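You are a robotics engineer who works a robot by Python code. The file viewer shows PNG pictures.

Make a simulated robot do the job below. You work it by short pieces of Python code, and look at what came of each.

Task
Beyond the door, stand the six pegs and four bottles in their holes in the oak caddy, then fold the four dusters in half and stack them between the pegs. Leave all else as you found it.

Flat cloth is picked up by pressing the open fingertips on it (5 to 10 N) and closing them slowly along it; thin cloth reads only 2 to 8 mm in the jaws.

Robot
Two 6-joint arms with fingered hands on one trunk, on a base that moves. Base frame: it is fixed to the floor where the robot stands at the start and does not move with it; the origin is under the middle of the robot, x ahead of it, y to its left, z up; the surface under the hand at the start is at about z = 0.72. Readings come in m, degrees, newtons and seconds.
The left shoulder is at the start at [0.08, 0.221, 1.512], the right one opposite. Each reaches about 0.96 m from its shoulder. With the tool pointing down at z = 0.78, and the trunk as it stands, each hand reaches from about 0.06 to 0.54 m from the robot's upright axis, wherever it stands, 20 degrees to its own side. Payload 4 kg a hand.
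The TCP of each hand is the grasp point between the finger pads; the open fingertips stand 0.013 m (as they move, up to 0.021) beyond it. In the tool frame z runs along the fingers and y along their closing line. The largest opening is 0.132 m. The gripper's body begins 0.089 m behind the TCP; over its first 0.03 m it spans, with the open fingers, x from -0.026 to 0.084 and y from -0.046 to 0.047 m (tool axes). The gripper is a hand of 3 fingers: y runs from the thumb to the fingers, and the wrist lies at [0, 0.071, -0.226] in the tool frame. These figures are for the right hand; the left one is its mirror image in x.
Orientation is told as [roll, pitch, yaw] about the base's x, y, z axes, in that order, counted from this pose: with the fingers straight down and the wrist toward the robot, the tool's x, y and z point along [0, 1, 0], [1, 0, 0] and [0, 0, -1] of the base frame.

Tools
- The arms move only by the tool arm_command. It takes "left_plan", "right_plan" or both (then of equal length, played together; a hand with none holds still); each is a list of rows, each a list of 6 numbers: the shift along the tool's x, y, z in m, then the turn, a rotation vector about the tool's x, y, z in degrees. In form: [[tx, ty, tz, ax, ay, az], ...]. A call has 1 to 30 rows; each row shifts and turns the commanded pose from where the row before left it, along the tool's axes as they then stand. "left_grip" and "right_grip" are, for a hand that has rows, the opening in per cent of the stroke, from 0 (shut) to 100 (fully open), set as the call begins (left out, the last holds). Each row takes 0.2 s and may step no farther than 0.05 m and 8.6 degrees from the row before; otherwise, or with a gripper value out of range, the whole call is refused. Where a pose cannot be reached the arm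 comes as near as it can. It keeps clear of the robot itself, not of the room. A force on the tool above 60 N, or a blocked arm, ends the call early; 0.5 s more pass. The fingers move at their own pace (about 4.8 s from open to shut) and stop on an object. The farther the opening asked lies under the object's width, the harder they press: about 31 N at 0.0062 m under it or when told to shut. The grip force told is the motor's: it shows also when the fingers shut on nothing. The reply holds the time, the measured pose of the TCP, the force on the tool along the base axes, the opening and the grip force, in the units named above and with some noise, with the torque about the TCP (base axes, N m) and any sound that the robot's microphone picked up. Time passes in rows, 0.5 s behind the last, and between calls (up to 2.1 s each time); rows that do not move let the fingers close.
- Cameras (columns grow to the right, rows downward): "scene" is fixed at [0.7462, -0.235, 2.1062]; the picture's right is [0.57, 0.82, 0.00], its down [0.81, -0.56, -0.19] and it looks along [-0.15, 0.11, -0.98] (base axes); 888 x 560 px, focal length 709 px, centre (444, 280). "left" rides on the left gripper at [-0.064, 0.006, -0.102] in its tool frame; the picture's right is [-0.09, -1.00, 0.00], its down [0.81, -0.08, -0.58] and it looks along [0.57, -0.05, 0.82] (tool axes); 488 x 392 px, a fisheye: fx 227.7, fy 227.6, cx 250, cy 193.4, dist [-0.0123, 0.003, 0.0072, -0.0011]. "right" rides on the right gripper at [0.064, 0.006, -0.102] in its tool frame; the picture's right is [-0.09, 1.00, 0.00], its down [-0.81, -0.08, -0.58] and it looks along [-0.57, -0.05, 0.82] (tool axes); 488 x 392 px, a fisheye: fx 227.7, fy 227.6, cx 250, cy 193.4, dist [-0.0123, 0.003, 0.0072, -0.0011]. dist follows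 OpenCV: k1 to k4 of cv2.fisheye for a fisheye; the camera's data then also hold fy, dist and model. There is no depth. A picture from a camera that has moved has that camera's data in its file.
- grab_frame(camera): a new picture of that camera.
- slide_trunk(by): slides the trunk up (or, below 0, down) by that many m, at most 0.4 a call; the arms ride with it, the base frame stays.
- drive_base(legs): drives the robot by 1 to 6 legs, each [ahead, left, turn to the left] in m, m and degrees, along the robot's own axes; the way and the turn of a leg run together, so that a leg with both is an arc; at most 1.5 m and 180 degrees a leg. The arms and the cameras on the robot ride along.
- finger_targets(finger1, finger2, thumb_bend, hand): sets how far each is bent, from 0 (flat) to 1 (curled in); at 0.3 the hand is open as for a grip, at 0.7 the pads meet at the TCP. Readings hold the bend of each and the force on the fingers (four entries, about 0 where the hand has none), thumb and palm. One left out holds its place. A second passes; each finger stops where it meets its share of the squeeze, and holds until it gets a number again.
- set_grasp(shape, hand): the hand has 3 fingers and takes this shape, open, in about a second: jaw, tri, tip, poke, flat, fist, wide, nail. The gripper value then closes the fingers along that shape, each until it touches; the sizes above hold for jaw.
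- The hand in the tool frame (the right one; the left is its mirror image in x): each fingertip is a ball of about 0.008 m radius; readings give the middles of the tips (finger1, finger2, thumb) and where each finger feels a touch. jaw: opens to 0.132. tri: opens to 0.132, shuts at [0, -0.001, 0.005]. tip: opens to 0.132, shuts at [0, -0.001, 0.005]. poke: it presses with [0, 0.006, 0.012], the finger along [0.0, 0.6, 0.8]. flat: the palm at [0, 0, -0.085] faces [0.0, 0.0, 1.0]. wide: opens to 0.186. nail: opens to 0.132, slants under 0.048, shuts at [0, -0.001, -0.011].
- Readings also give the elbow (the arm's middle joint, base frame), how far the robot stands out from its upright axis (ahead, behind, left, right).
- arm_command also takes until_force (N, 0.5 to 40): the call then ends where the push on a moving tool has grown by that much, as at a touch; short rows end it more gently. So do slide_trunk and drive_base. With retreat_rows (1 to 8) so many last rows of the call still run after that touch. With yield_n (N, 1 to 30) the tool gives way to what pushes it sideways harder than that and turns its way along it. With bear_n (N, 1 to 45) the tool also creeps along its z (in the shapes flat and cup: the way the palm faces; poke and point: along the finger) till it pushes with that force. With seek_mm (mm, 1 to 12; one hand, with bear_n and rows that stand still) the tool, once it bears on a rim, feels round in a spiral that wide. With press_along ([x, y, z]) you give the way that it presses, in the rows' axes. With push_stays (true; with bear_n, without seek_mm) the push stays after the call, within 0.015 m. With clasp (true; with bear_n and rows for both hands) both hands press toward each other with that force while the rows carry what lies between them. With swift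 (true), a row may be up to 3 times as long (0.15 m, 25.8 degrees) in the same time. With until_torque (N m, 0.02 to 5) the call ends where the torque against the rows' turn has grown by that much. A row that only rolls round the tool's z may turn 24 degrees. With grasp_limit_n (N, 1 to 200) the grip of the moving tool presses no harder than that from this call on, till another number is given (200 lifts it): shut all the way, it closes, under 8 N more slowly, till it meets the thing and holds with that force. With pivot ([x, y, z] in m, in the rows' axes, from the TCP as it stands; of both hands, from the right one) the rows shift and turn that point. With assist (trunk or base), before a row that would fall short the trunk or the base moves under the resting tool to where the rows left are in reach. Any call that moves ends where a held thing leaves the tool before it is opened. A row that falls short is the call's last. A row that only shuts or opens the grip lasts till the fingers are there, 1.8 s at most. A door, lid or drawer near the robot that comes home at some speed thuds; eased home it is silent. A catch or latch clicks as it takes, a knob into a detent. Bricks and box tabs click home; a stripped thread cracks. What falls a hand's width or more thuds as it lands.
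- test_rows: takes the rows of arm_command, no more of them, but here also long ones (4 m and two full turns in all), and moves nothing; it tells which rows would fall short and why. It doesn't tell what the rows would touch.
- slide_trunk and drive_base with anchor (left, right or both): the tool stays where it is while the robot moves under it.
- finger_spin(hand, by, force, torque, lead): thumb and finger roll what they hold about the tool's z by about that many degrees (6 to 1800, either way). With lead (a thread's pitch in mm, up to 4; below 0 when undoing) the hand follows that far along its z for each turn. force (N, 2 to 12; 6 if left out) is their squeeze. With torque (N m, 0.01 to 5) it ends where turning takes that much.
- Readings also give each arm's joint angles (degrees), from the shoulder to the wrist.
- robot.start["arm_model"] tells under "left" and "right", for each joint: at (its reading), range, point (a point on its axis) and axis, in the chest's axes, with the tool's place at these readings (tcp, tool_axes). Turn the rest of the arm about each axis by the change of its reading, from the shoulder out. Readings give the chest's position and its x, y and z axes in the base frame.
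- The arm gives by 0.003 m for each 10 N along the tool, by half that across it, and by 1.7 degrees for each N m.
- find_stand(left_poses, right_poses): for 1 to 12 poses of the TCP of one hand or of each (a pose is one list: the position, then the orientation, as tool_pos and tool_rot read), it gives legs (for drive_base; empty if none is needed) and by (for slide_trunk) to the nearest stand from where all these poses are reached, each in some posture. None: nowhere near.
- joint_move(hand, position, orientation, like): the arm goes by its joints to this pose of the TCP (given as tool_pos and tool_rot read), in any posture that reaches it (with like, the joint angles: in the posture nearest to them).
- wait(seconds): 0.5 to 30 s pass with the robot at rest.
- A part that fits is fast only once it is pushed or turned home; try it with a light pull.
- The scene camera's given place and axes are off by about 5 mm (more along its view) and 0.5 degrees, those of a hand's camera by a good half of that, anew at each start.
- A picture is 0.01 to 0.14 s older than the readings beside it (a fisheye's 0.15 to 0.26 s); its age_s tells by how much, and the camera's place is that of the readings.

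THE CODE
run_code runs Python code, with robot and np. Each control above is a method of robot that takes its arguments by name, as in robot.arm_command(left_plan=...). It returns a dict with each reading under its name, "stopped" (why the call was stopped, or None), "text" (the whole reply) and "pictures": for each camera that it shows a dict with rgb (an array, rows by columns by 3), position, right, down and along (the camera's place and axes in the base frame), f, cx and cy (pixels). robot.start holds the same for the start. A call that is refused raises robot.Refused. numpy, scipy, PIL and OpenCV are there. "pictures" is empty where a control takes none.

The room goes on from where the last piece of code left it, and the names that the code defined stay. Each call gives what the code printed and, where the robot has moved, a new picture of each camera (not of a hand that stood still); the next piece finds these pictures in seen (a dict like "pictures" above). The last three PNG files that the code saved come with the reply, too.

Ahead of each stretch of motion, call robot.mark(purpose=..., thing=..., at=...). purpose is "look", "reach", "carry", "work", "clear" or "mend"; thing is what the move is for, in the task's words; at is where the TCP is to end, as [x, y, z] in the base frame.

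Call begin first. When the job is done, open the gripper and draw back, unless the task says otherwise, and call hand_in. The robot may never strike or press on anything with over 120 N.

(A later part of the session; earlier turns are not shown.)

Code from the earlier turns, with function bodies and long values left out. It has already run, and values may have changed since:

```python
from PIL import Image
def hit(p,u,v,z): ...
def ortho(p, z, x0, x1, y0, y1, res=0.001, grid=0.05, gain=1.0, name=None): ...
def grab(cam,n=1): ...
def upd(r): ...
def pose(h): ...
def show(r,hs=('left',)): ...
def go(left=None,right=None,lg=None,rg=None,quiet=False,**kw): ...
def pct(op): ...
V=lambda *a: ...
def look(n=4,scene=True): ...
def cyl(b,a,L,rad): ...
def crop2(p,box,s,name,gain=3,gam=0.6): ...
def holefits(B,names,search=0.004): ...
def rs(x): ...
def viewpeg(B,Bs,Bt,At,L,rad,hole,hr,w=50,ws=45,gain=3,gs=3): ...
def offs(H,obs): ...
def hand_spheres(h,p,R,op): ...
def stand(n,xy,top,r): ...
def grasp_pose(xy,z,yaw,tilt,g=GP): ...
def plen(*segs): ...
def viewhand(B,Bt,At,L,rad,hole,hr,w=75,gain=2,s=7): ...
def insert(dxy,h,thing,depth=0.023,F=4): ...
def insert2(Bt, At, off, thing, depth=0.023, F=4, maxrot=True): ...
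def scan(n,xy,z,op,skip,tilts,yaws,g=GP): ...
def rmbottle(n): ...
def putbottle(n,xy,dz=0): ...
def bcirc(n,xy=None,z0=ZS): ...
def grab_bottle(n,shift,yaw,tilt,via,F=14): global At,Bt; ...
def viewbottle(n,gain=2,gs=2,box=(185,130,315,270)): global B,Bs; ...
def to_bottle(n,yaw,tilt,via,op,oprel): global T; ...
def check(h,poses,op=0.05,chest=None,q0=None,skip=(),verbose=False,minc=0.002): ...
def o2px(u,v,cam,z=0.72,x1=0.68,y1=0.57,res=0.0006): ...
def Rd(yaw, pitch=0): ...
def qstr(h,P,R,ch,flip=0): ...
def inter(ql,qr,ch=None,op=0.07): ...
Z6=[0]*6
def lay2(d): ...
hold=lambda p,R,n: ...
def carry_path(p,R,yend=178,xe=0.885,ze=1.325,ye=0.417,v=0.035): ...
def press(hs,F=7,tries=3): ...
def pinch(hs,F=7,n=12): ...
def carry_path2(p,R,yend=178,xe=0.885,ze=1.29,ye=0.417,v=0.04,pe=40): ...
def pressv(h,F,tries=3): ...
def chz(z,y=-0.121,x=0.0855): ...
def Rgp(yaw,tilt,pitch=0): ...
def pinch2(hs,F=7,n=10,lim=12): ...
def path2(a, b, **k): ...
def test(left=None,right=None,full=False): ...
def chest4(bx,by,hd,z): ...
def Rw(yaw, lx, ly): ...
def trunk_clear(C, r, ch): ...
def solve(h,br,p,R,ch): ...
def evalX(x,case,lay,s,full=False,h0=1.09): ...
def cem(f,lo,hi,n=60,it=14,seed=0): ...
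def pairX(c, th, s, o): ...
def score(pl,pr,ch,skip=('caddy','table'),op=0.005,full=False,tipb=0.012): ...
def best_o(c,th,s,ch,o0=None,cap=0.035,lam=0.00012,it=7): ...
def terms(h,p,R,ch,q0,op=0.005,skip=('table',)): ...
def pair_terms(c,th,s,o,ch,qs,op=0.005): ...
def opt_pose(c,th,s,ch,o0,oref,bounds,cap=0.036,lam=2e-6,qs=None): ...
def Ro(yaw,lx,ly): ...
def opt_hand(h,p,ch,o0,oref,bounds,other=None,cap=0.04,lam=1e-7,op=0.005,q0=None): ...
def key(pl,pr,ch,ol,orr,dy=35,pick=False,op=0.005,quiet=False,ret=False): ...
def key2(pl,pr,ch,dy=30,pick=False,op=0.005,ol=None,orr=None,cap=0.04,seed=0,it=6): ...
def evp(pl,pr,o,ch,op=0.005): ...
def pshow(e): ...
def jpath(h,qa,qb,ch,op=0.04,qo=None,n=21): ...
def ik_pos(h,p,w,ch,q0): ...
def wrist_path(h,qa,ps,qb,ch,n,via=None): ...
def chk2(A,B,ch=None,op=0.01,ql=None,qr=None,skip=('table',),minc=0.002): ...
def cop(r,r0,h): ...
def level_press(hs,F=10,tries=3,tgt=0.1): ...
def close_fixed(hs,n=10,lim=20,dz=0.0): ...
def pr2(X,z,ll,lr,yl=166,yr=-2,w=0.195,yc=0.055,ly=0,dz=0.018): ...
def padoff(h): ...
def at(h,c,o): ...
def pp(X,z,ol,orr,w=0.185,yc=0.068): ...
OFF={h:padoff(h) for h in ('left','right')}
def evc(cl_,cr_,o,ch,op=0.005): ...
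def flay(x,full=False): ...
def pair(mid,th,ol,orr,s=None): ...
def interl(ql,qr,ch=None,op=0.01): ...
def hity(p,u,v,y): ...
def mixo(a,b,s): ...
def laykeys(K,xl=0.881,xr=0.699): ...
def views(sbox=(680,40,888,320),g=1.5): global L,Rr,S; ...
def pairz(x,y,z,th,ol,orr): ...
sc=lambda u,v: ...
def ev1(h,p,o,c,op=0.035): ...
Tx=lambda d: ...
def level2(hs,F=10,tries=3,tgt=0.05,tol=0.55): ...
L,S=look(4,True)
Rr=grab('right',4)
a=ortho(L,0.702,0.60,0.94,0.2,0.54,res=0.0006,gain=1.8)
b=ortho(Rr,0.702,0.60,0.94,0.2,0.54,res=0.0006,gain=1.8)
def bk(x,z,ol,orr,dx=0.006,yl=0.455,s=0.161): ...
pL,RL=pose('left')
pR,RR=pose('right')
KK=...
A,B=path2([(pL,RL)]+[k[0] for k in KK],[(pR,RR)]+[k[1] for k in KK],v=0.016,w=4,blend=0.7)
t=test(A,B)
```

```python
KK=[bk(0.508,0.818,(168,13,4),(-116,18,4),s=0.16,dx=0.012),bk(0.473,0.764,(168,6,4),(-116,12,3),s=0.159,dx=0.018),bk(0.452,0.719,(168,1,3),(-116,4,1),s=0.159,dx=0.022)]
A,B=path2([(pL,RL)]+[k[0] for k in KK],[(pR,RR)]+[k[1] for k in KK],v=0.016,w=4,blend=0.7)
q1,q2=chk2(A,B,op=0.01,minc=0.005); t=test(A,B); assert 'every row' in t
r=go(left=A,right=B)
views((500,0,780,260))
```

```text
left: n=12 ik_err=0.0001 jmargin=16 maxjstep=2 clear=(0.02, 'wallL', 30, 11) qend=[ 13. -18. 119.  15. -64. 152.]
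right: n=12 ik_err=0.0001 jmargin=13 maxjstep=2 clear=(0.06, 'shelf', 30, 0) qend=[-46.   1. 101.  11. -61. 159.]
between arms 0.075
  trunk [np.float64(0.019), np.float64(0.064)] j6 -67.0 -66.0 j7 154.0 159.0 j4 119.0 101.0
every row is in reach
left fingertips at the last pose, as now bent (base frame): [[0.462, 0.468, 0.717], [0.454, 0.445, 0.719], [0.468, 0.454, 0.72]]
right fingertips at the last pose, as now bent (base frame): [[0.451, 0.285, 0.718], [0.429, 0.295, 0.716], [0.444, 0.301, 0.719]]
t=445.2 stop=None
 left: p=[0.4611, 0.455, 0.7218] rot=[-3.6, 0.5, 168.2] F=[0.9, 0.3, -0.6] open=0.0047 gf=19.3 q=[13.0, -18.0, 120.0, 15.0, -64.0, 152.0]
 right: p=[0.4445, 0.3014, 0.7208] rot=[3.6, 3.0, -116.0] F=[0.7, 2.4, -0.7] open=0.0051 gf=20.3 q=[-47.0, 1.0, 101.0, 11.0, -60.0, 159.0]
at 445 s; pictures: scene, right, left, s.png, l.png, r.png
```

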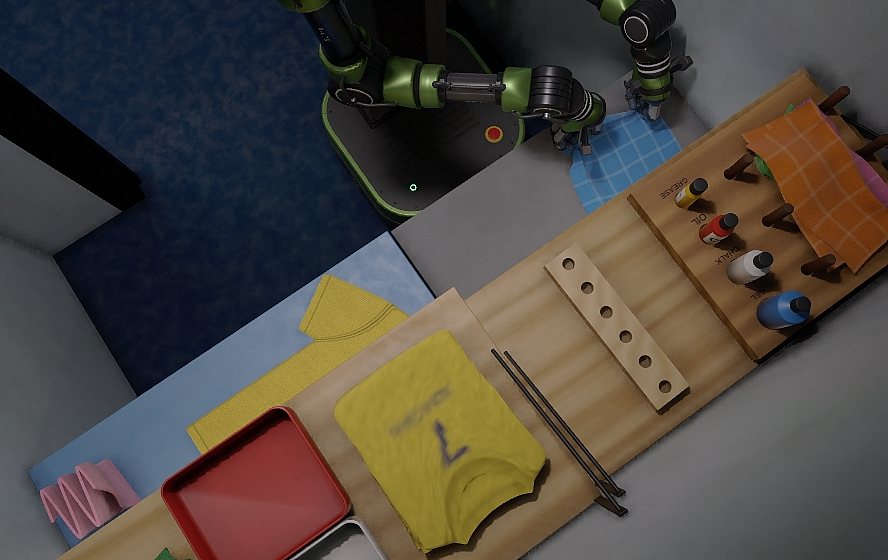

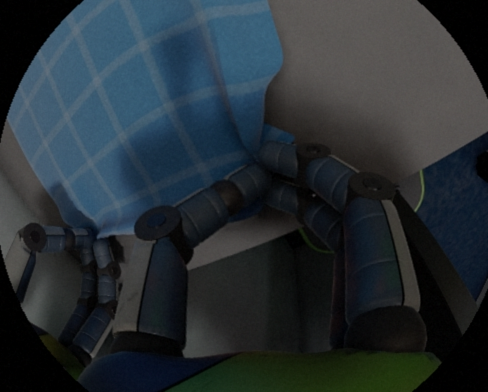

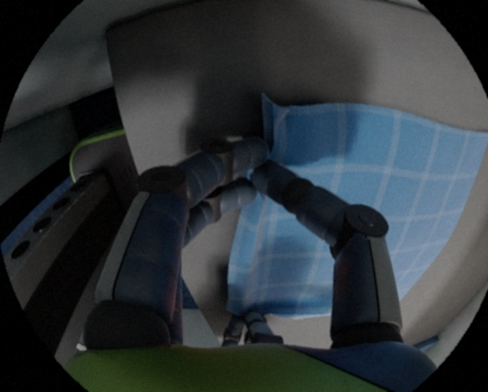

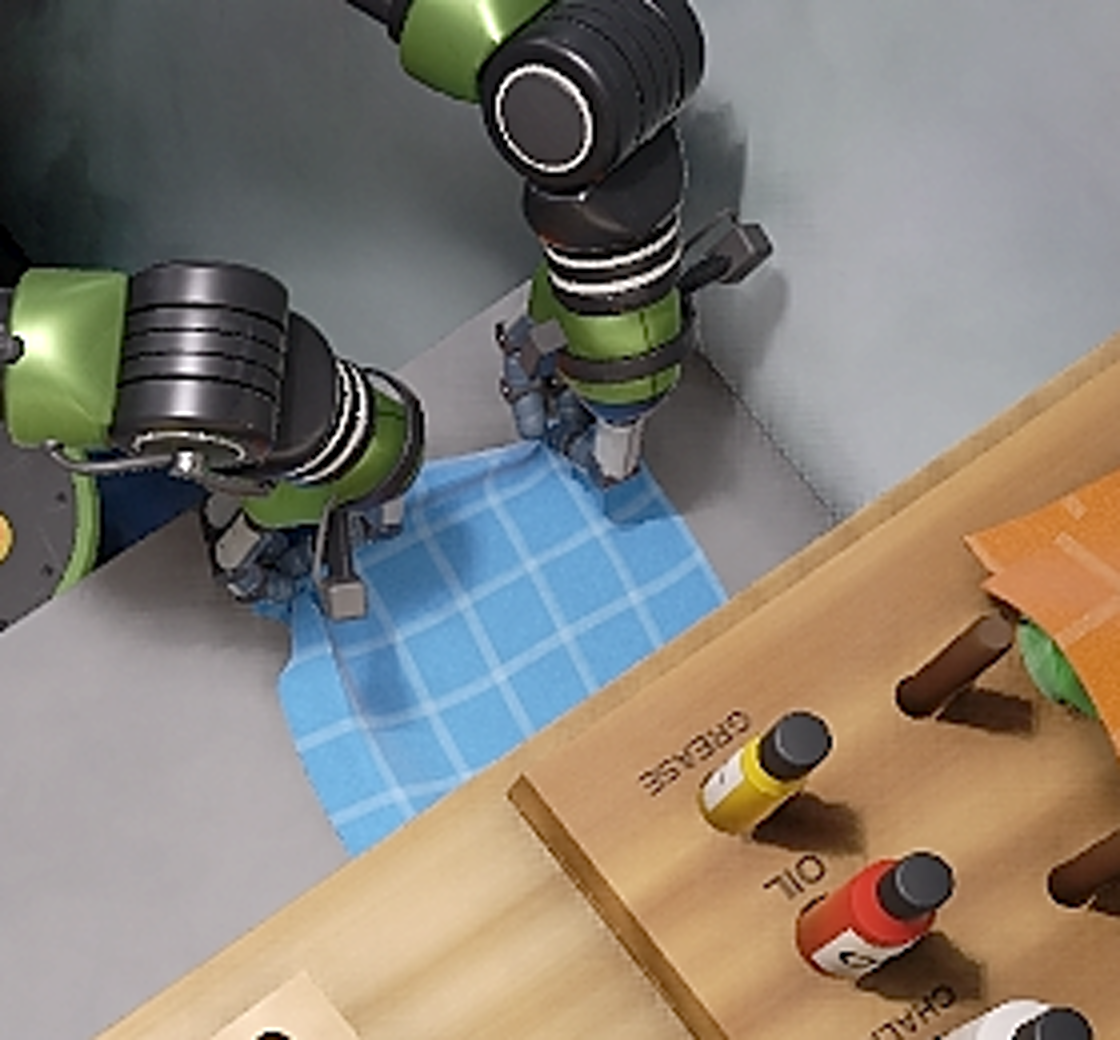

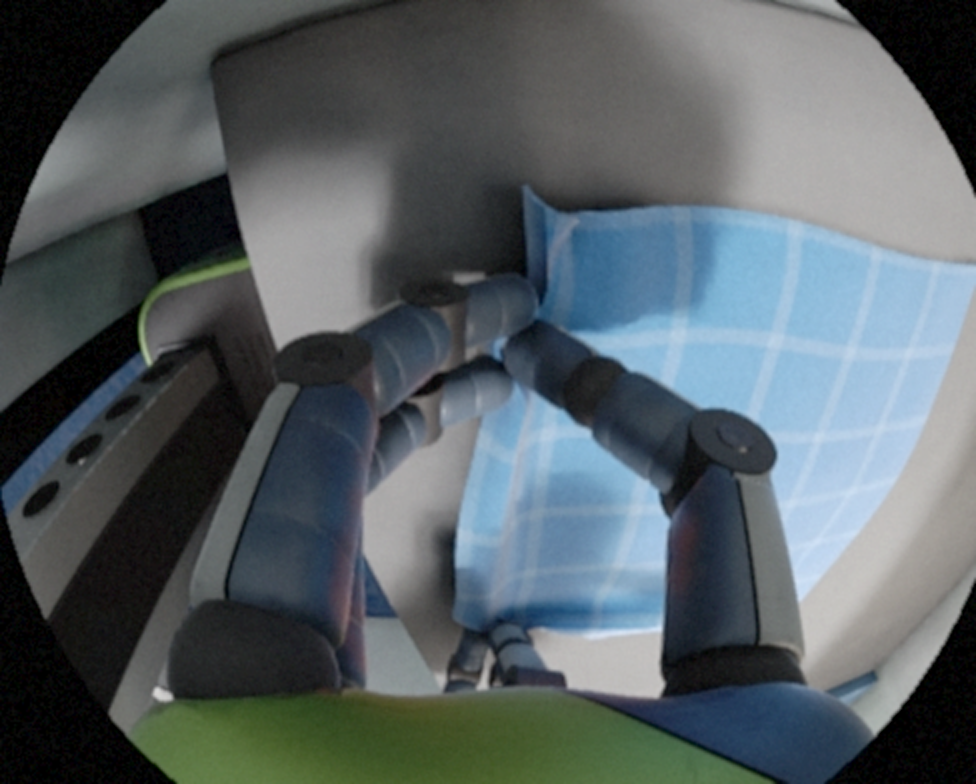

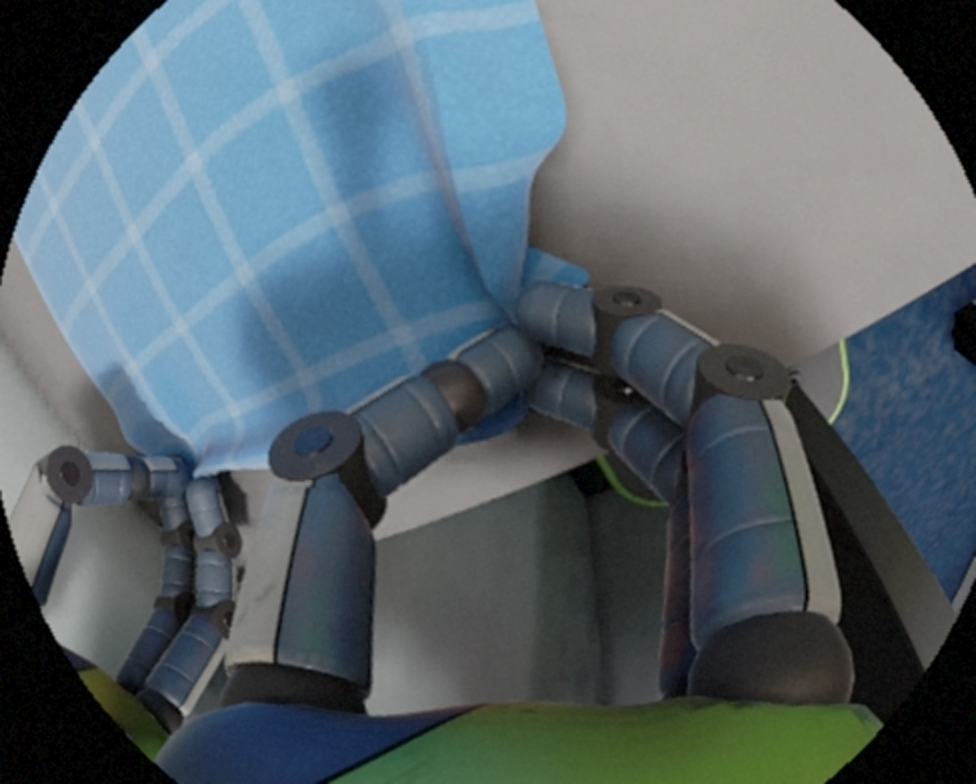

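```python
robot.mark(purpose='clear',thing='blue duster',at=[0.461,0.455,0.80])
r=upd(robot.arm_command(left_plan=[Z6],right_plan=[Z6],left_grip=pct(0.05),right_grip=pct(0.05))); show(r,('left','right'))
r=upd(robot.slide_trunk(by=0.08)); show(r,('left','right')); print(r['chest position'])
L,S=look(4,True); Rr=grab('right',4)
a=ortho(L,0.702,0.38,0.72,0.19,0.53,res=0.0006,gain=1.5); b=ortho(Rr,0.702,0.38,0.72,0.19,0.53,res=0.0006,gain=1.5); c=ortho(S,0.702,0.38,0.72,0.19,0.53,res=0.0006,gain=1.5)
Image.fromarray(np.hstack([a,b,c])).save('l.png')
```

```text
t=446.9 stop=None
 left: p=[0.4613, 0.4552, 0.7218] rot=[-3.6, 0.5, 168.3] F=[1.2, 1.8, -0.5] open=0.0503 gf=0.0 q=[13.0, -18.0, 120.0, 15.0, -64.0, 152.0]
 right: p=[0.445, 0.3014, 0.7202] rot=[3.6, 2.9, -116.0] F=[-0.2, 0.2, -0.7] open=0.0495 gf=0.0 q=[-46.0, 1.0, 101.0, 11.0, -60.0, 159.0]
t=448.4 stop=None
 left: p=[0.461, 0.4559, 0.8006] rot=[-3.5, 0.4, 168.3] F=[1.0, 0.6, -1.4] open=0.0503 gf=0.0 q=[14.0, -18.0, 120.0, 15.0, -64.0, 152.0]
 right: p=[0.4446, 0.3014, 0.7993] rot=[3.6, 2.9, -116.0] F=[-0.5, 0.3, -1.3] open=0.0495 gf=0.1 q=[-46.0, 1.0, 101.0, 11.0, -60.0, 159.0]
[0.0507, 0.1763, 1.3619]
at 448 s; pictures: scene, right, left, l.png
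```

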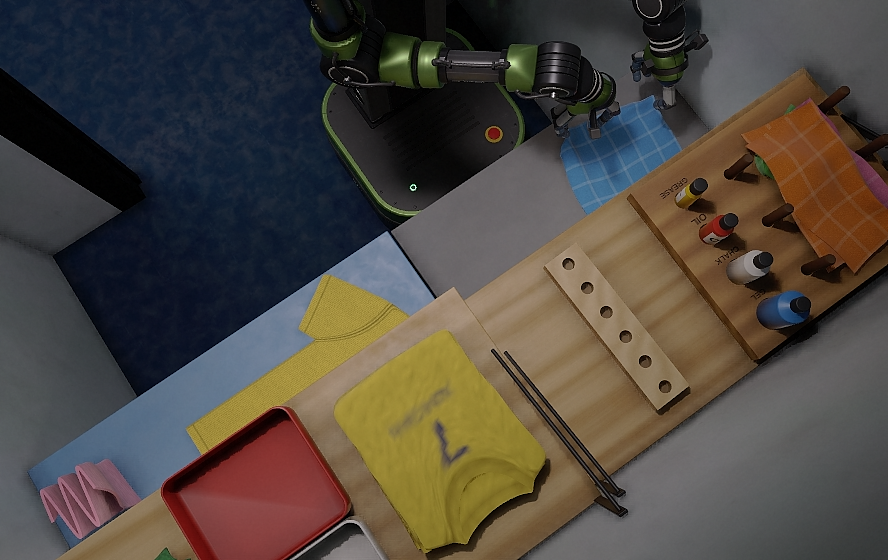

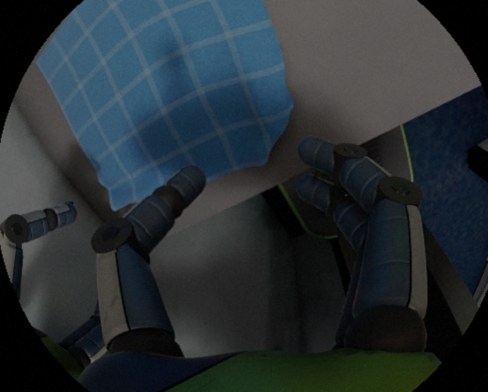

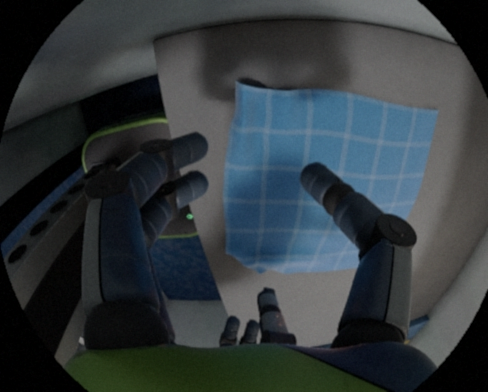

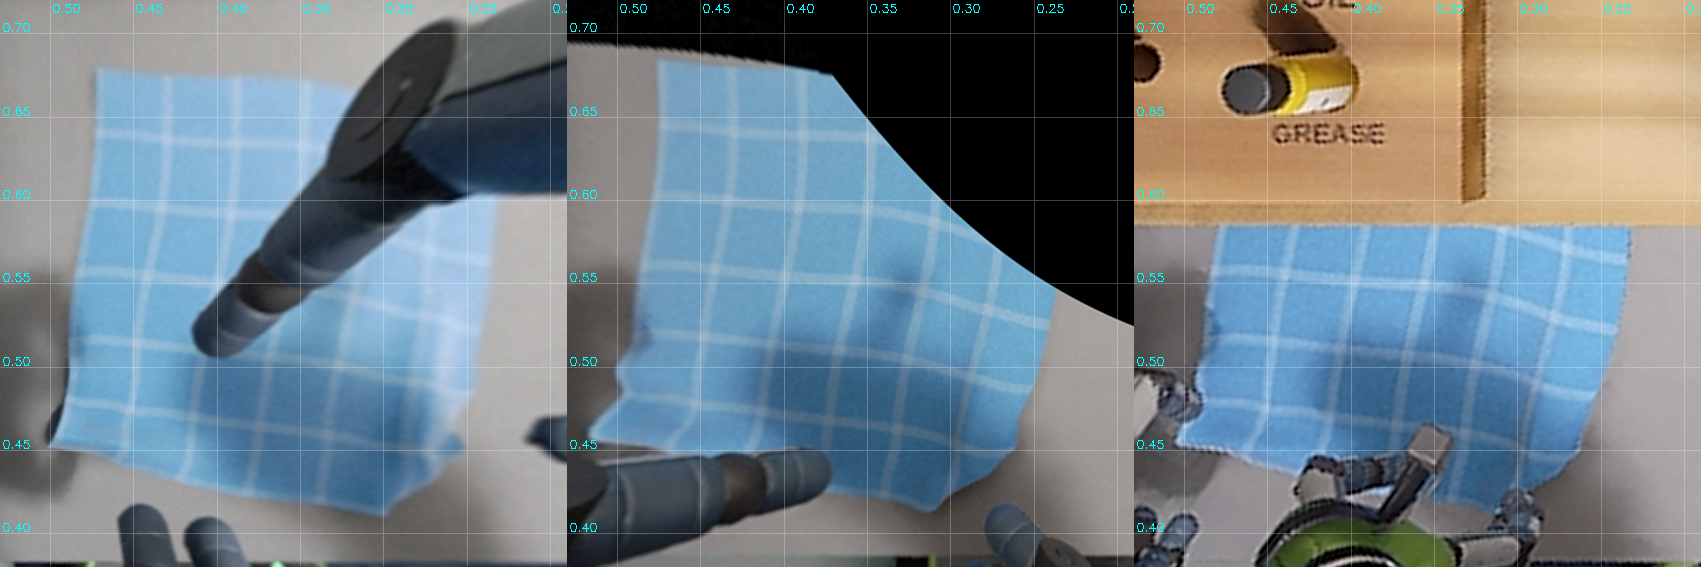

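```python
robot.mark(purpose='reach',thing='blue duster',at=[0.551,0.447,0.7175])
pL,RL=pose('left'); pR,RR=pose('right')
tL=V(0.551,0.447,0.7178); tR=V(0.530,0.273,0.7178)
WL=[(pL,RL),(V(0.495,0.452,0.79),Ro(169,1,3)),(V(0.53,0.449,0.765),Ro(170,1,2)),(tL+V(-0.003,0,0.019),Ro(170,0,1)),(tL,Ro(170,0,0)@Tx(-0.35))]
WR=[(pR,RR),(V(0.47,0.287,0.79),Ro(-66,13,7)),(V(0.503,0.276,0.765),Ro(-22,19,8)),(tR+V(-0.006,0,0.019),Ro(-10,9,3)),(tR,Ro(-10,0,0)@Tx(-0.45))]
A,B=path2(WL,WR,v=0.02,w=7,blend=0.6)
q1,q2=chk2(A,B,op=0.05,minc=0.008); t=test(A,B); assert 'every row' in t
r=go(left=A,right=B); assert r['stopped'] is None
ok=level2(('left','right'),10,tries=3); print(ok)
L,S=look(4,True); Rr=grab('right',4)
a=ortho(L,0.702,0.38,0.72,0.19,0.53,res=0.0006,gain=1.5); b=ortho(Rr,0.702,0.38,0.72,0.19,0.53,res=0.0006,gain=1.5)
Image.fromarray(np.hstack([a,b])).save('l.png')
crop2(Rr,(0,0,488,392),2,'r.png',gain=1.6,gam=0.7)
```

```text
left: n=19 ik_err=0.0001 jmargin=15 maxjstep=3 clear=(0.02, 'wallL', 30, 0) qend=[ 10.  -3.  92.  16. -53. 155.]
right: n=19 ik_err=0.0000 jmargin=10 maxjstep=14 clear=(0.017, 'shelf', 34, 17) qend=[ -33.   34.   40.   27. -104.   42.]
between arms 0.06
  trunk [np.float64(0.02), np.float64(0.065)] j6 -64.0 -105.0 j7 157.0 154.0 j4 92.0 40.0
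every row is in reach
left fingertips at the last pose, as now bent (base frame): [[0.521, 0.464, 0.713], [0.516, 0.44, 0.714], [0.584, 0.44, 0.714]]
right fingertips at the last pose, as now bent (base frame): [[0.565, 0.279, 0.714], [0.561, 0.256, 0.714], [0.497, 0.279, 0.714]]
t=452.8 stop=None
 left: p=[0.5511, 0.4465, 0.7188] rot=[0.1, -0.2, 169.7] F=[1.1, 1.4, -0.5] open=0.0503 gf=0.1 q=[10.0, -4.0, 94.0, 16.0, -53.0, 154.0]
 right: p=[0.5301, 0.2734, 0.7185] rot=[-0.4, -0.2, -9.9] F=[0.0, 0.3, -0.7] open=0.0495 gf=0.1 q=[-34.0, 34.0, 41.0, 27.0, -105.0, 43.0]
0 left F 13.5 share 0.36 x -0.0006 z 0.7149 [0.7097, 0.7099, 0.7107]
0 right F 12.1 share -0.04 x -0.0028 z 0.7149 [0.7103, 0.7101, 0.7108]
True
at 454 s; pictures: scene, right, left, l.png, r.png
```

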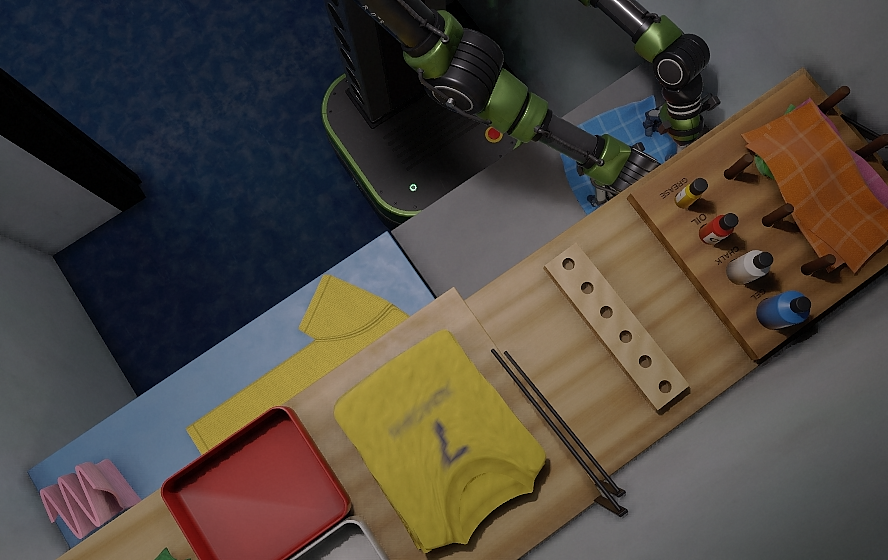

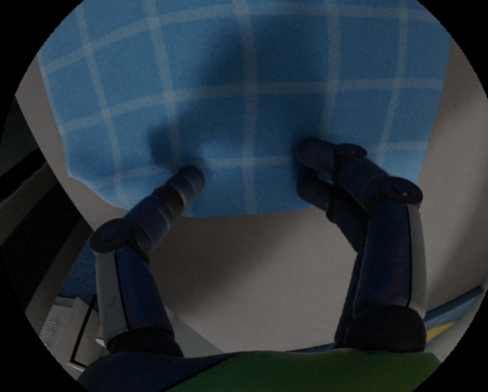

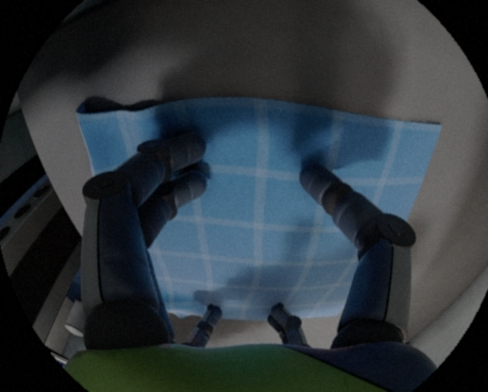

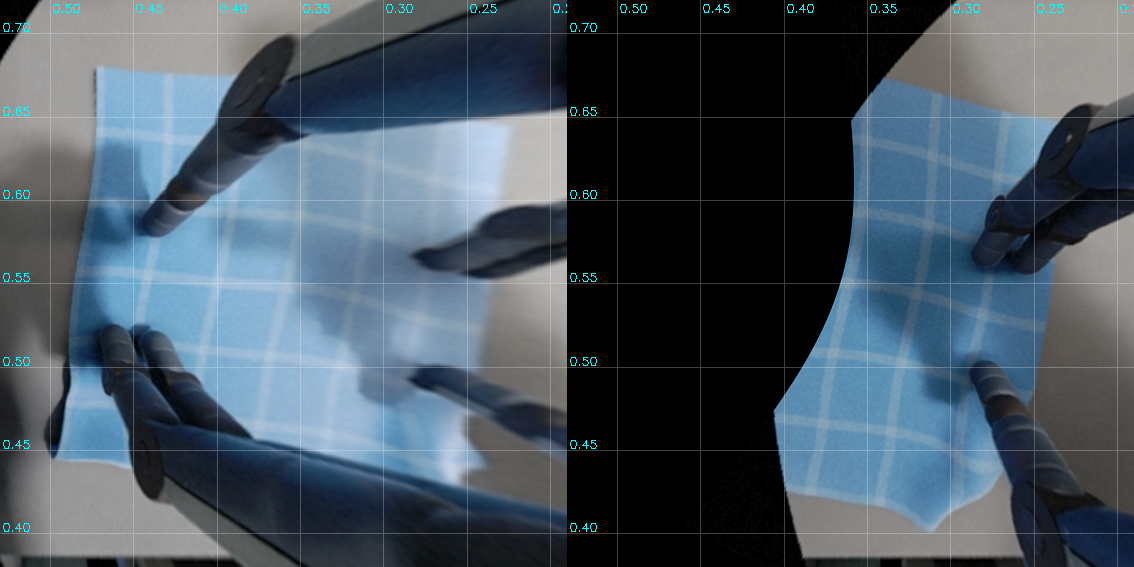

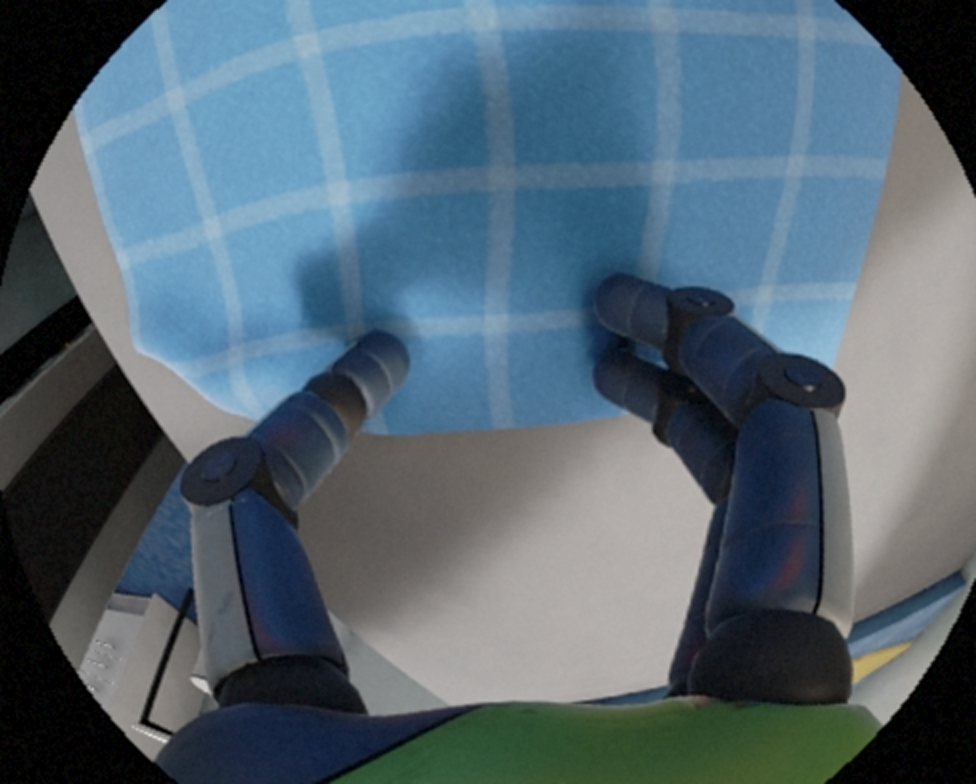

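```python
r=close_fixed(('left','right'),n=10,lim=20,dz=0.001)
L,S=look(4,True); Rr=grab('right',4)
a=ortho(L,0.702,0.38,0.72,0.19,0.53,res=0.0006,gain=1.5); b=ortho(Rr,0.702,0.38,0.72,0.19,0.53,res=0.0006,gain=1.5)
Image.fromarray(np.hstack([a,b])).save('s.png')
crop2(L,(0,0,488,392),2,'l.png',gain=1.6,gam=0.7)
crop2(Rr,(0,0,488,392),2,'r.png',gain=1.6,gam=0.7)
for h in ('left','right'):
    OFF[h]=padoff(h); p,R=pose(h); print(h,OFF[h],p+R@OFF[h])
```

```text
t=456.4 stop=stopped in row 1 (left hand): the held thing left the tool; the commanded pose is now the measured one
 left: p=[0.5522, 0.4462, 0.7153] rot=[0.0, -0.6, 169.7] F=[-2.1, -0.1, 3.6] open=0.0164 gf=0.1 q=[10.0, -3.0, 92.0, 16.0, -53.0, 154.0]
 right: p=[0.5307, 0.2729, 0.7121] rot=[-0.2, -0.1, -9.8] F=[0.6, 0.3, 1.7] open=0.0152 gf=20.0 q=[-33.0, 35.0, 38.0, 26.0, -103.0, 42.0]
[[-0.0117, 0.0314, 0.0051], [0.0114, 0.0166, 0.0053], [0.0002, -0.0102, 0.0035]]
[[0.0123, 0.007, 0.0012], [-0.0126, 0.0076, 0.0019], [0.0, -0.0068, -0.001]]
left [0.      0.0069  0.00435] [0.54536675 0.44744181 0.71102249]
right [-0.        0.00025   0.000275] [0.53094666 0.27285642 0.71182544]
at 457 s; pictures: scene, right, left, s.png, l.png, r.png
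```

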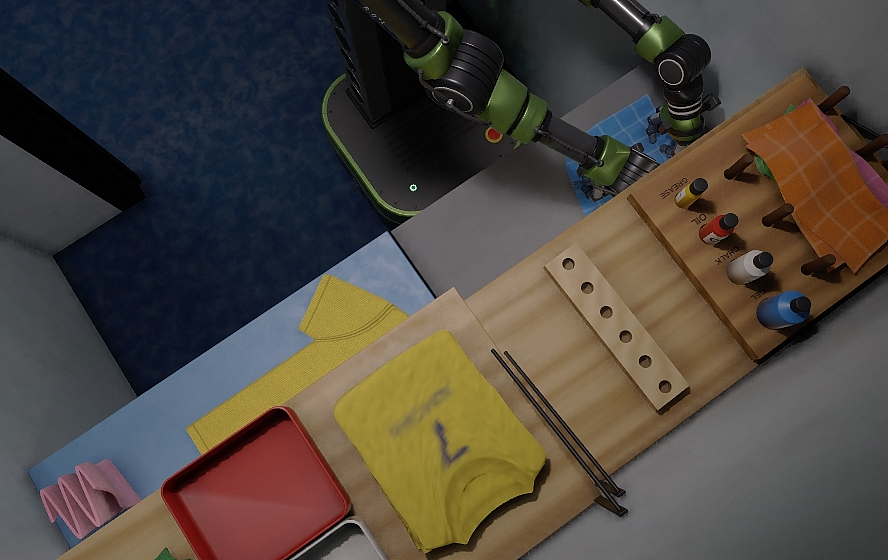

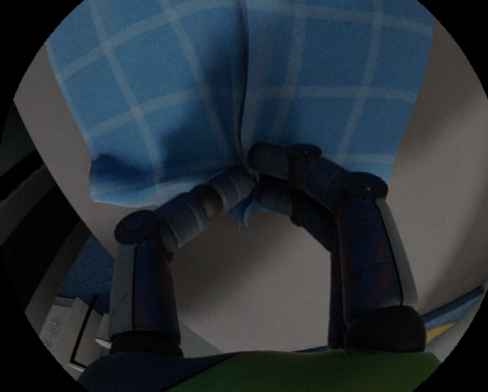

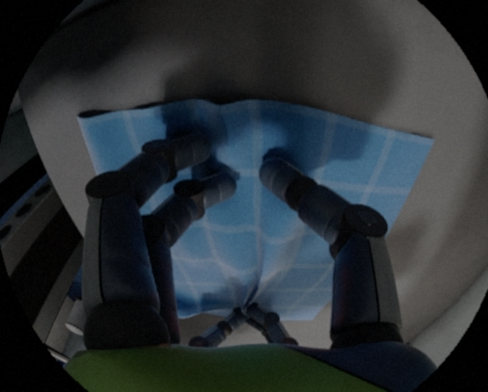

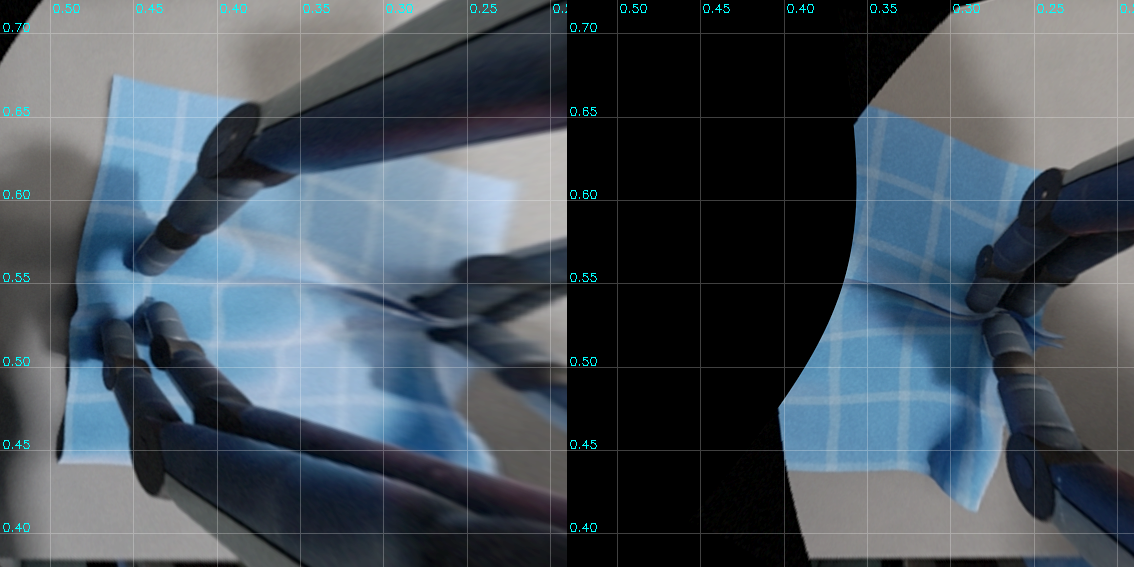

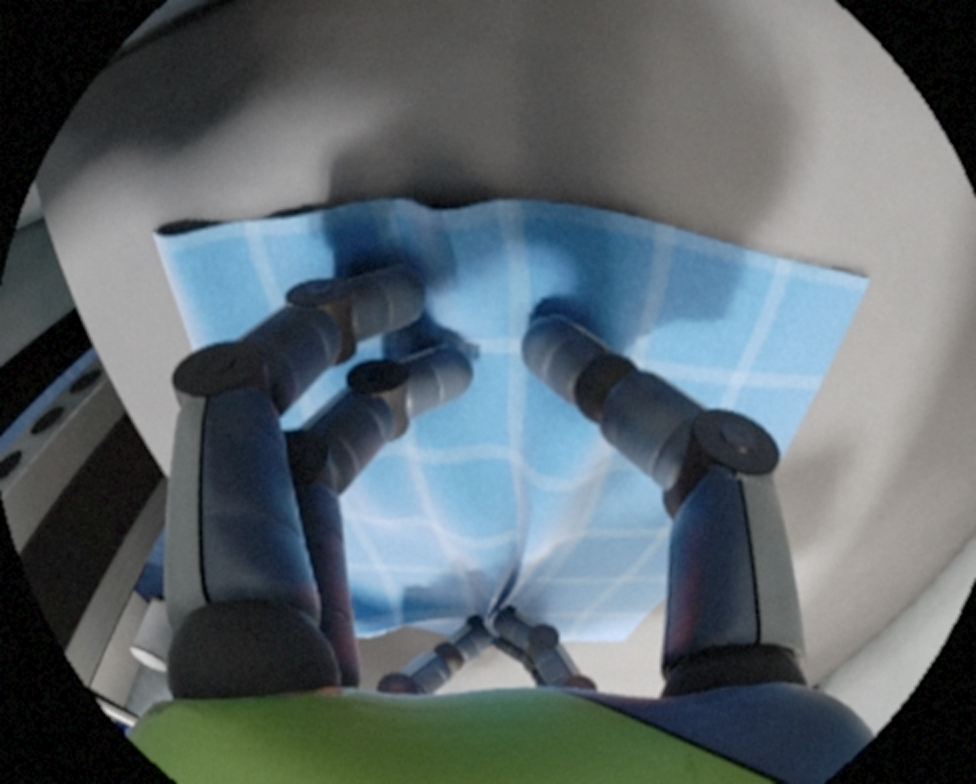

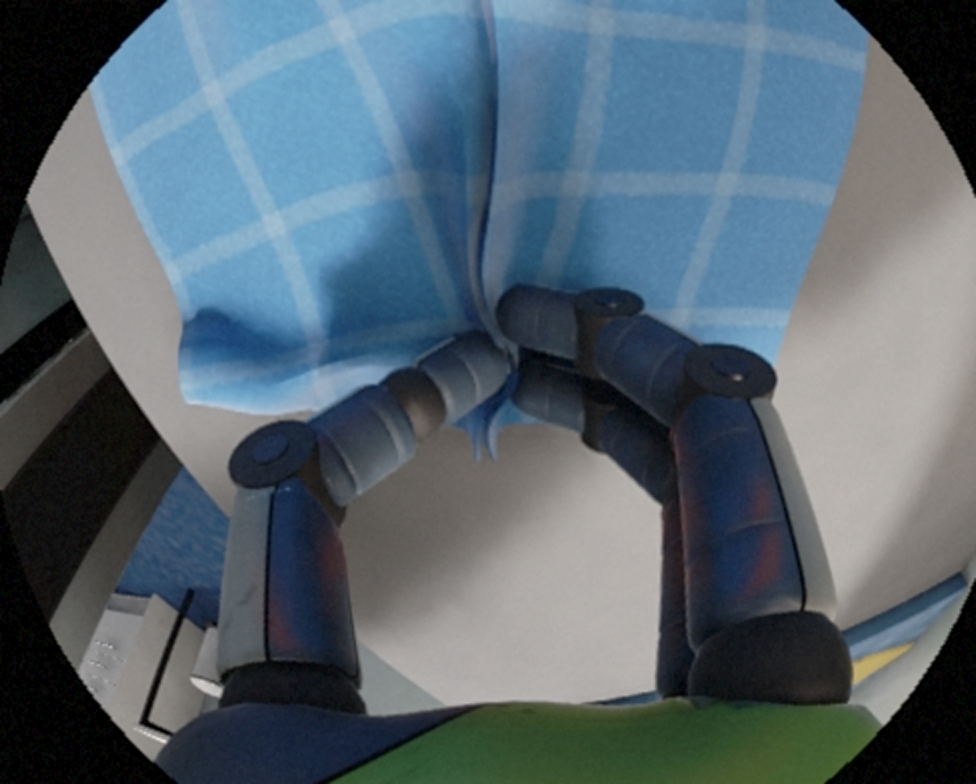

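```python
robot.mark(purpose='mend',thing='blue duster',at=[0.551,0.446,0.715])
tL=V(0.551,0.446,0.7182)
r=go(left=[(tL,Ro(170,0,0)@Tx(-0.55))]*7,lg=pct(0.046))
ok=level2(('left',),9,tries=3,tgt=-0.05); print(ok)
if ok: r=close_fixed(('left',),n=10,lim=20,dz=0.0015)
show(r,('right',))
L,S=look(4,True); Rr=grab('right',4)
a=ortho(L,0.702,0.38,0.72,0.19,0.53,res=0.0006,gain=1.5); b=ortho(Rr,0.702,0.38,0.72,0.19,0.53,res=0.0006,gain=1.5)
Image.fromarray(np.hstack([a,b])).save('s.png')
crop2(L,(0,0,488,392),2,'l.png',gain=1.6,gam=0.7)
crop2(Rr,(0,0,488,392),2,'r.png',gain=1.6,gam=0.7)
for h in ('left','right'):
    OFF[h]=padoff(h); p,R=pose(h); print(h,OFF[h],p+R@OFF[h])
```

```text
t=458.1 stop=None
 left: p=[0.5512, 0.4459, 0.7161] rot=[-0.1, -0.4, 169.8] F=[0.4, 1.3, -1.4] open=0.0456 gf=0.1 q=[10.0, -4.0, 93.0, 16.0, -52.0, 154.0]
0 left F 12.8 share 1.29 x 0.008 z 0.7144 [0.7094, 0.7092, 0.7102]
1 left F 9.1 share 0.75 x -0.0023 z 0.7148 [0.7098, 0.7097, 0.7109]
2 left F 9.6 share 0.08 x -0.009 z 0.715 [0.7089, 0.7112, 0.7108]
True
t=466.7 stop=None
 left: p=[0.5512, 0.4464, 0.7132] rot=[-0.1, -1.5, 170.0] F=[-2.6, 1.8, 10.3] open=0.007 gf=19.7 q=[10.0, -3.0, 92.0, 15.0, -53.0, 155.0]
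[[-0.0124, 0.013, 0.0025], [0.0126, 0.0072, 0.004], [0.0001, -0.0042, 0.0012]]
t=466.7 stop=None
 right: p=[0.5306, 0.2733, 0.7129] rot=[-0.1, -0.2, -9.9] F=[0.8, -0.2, 5.2] open=0.0113 gf=19.9 q=[-33.0, 35.0, 38.0, 26.0, -103.0, 42.0]
left [0.       0.00295  0.002225] [0.54823913 0.44692602 0.71105299]
right [-0.        0.000325  0.001575] [0.5309251  0.27324047 0.71132615]
at 467 s; pictures: scene, right, left, s.png, l.png, r.png
```

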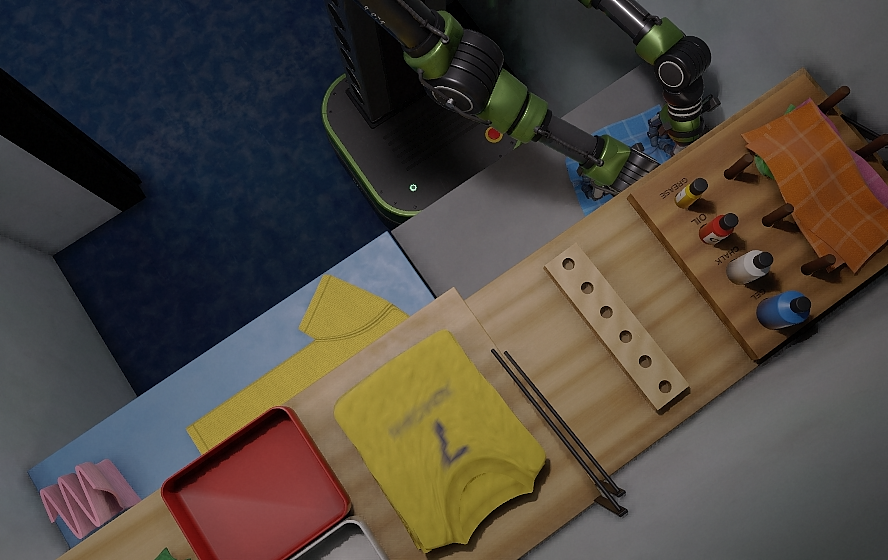

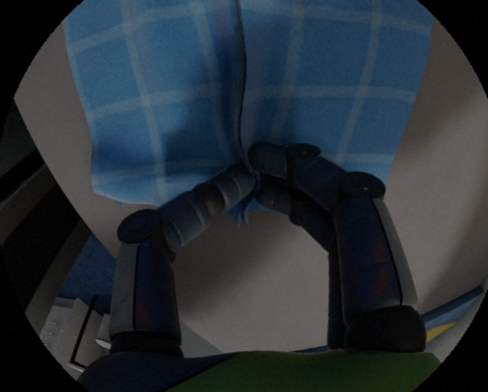

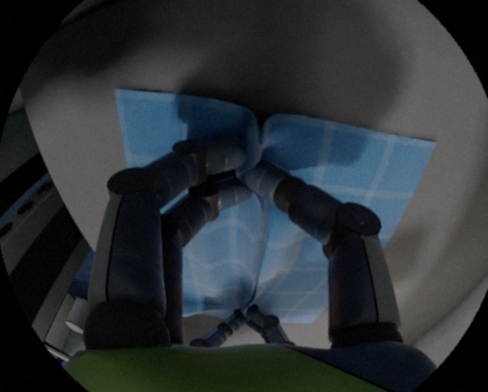

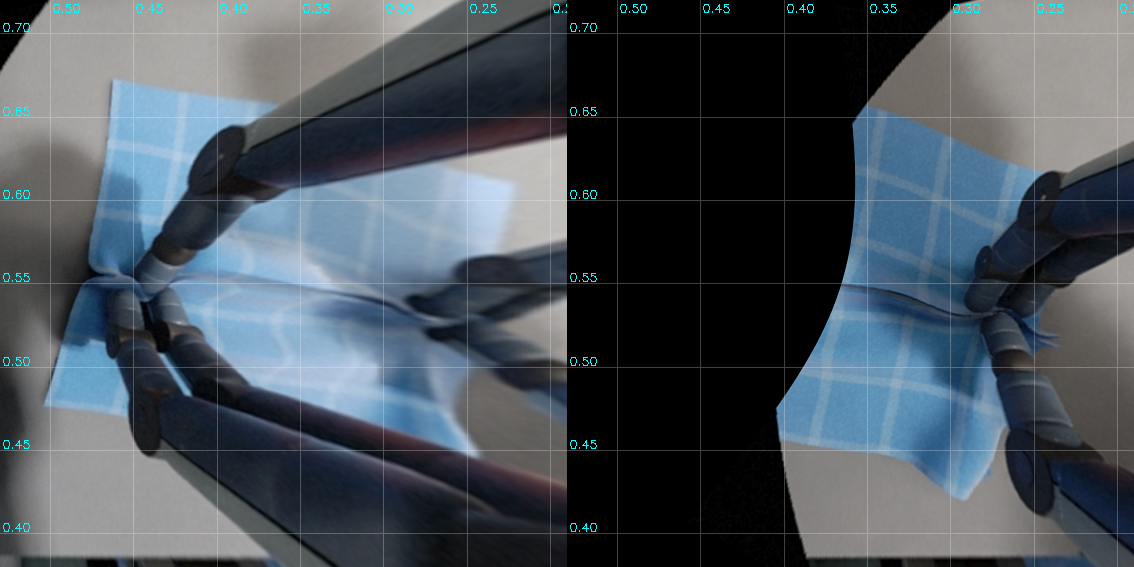

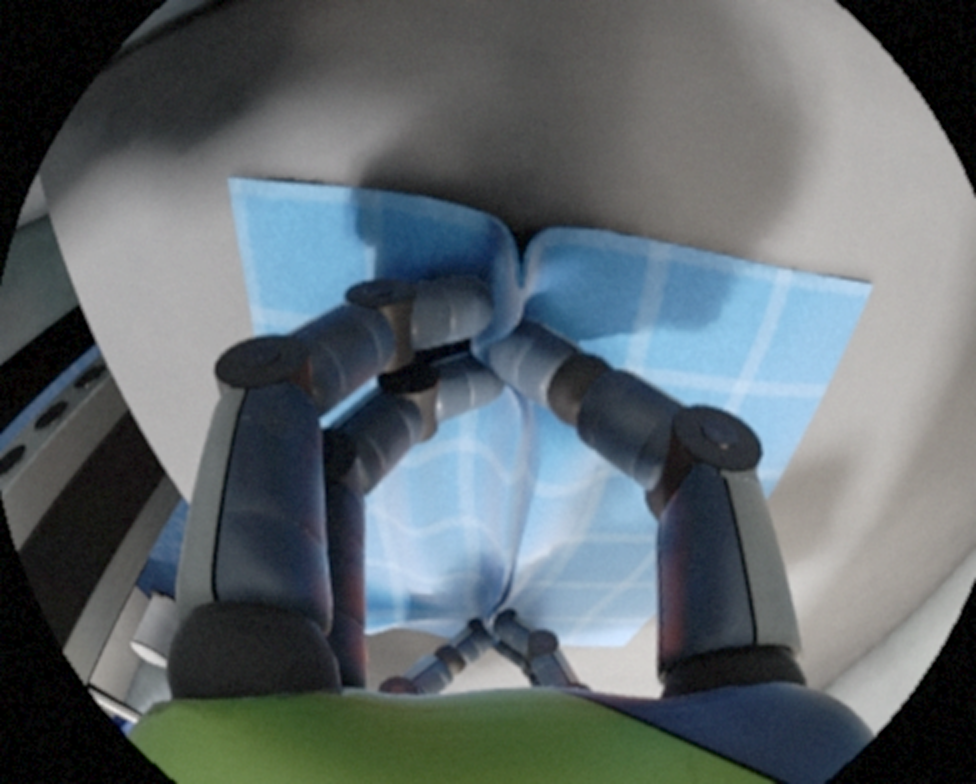

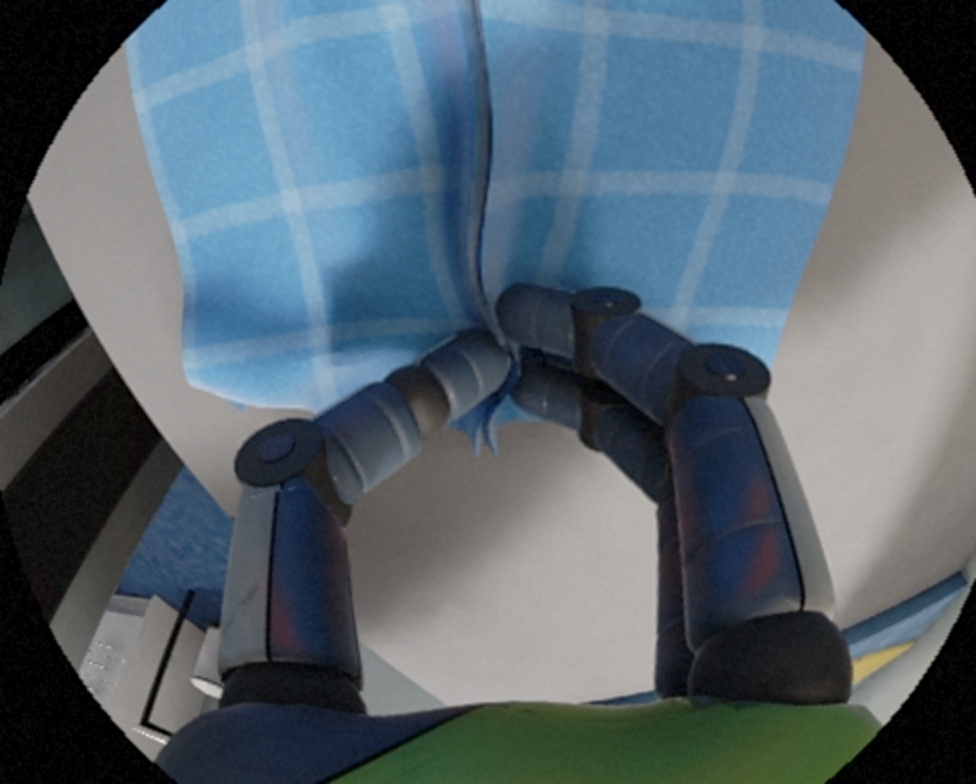

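```python
pL,RL=pose('left')
tL=V(0.5625,0.4445,0.7185)
A=[(pL+(tL-pL)*V(s,s,1),RL) for s in (0.1,0.4,0.7,1,1)]
r=go(left=A,lg=pct(0.033)); print(r['left_fingertips'])
ok=level2(('left',),9,tries=3,tgt=-0.25); print(ok)
L=look(4,False)
crop2(L,(0,0,488,392),2,'r.png',gain=1.6,gam=0.7)
a=ortho(L,0.702,0.38,0.72,0.19,0.53,res=0.0006,gain=1.5,name='s.png')
```

```text
t=468.3 stop=None
 left: p=[0.562, 0.4438, 0.7134] rot=[-0.2, -1.6, 170.0] F=[0.8, 1.6, -0.7] open=0.0222 gf=0.0 q=[9.0, -1.0, 90.0, 14.0, -53.0, 156.0]
[[-0.0121, 0.0114, 0.0008], [0.0115, 0.0116, 0.0015], [0.0003, -0.008, -0.0025]]
0 left F 11.7 share -0.23 x -0.004 z 0.7145 [0.7101, 0.7097, 0.7104]
True
at 470 s; pictures: scene, left, r.png, s.png
```

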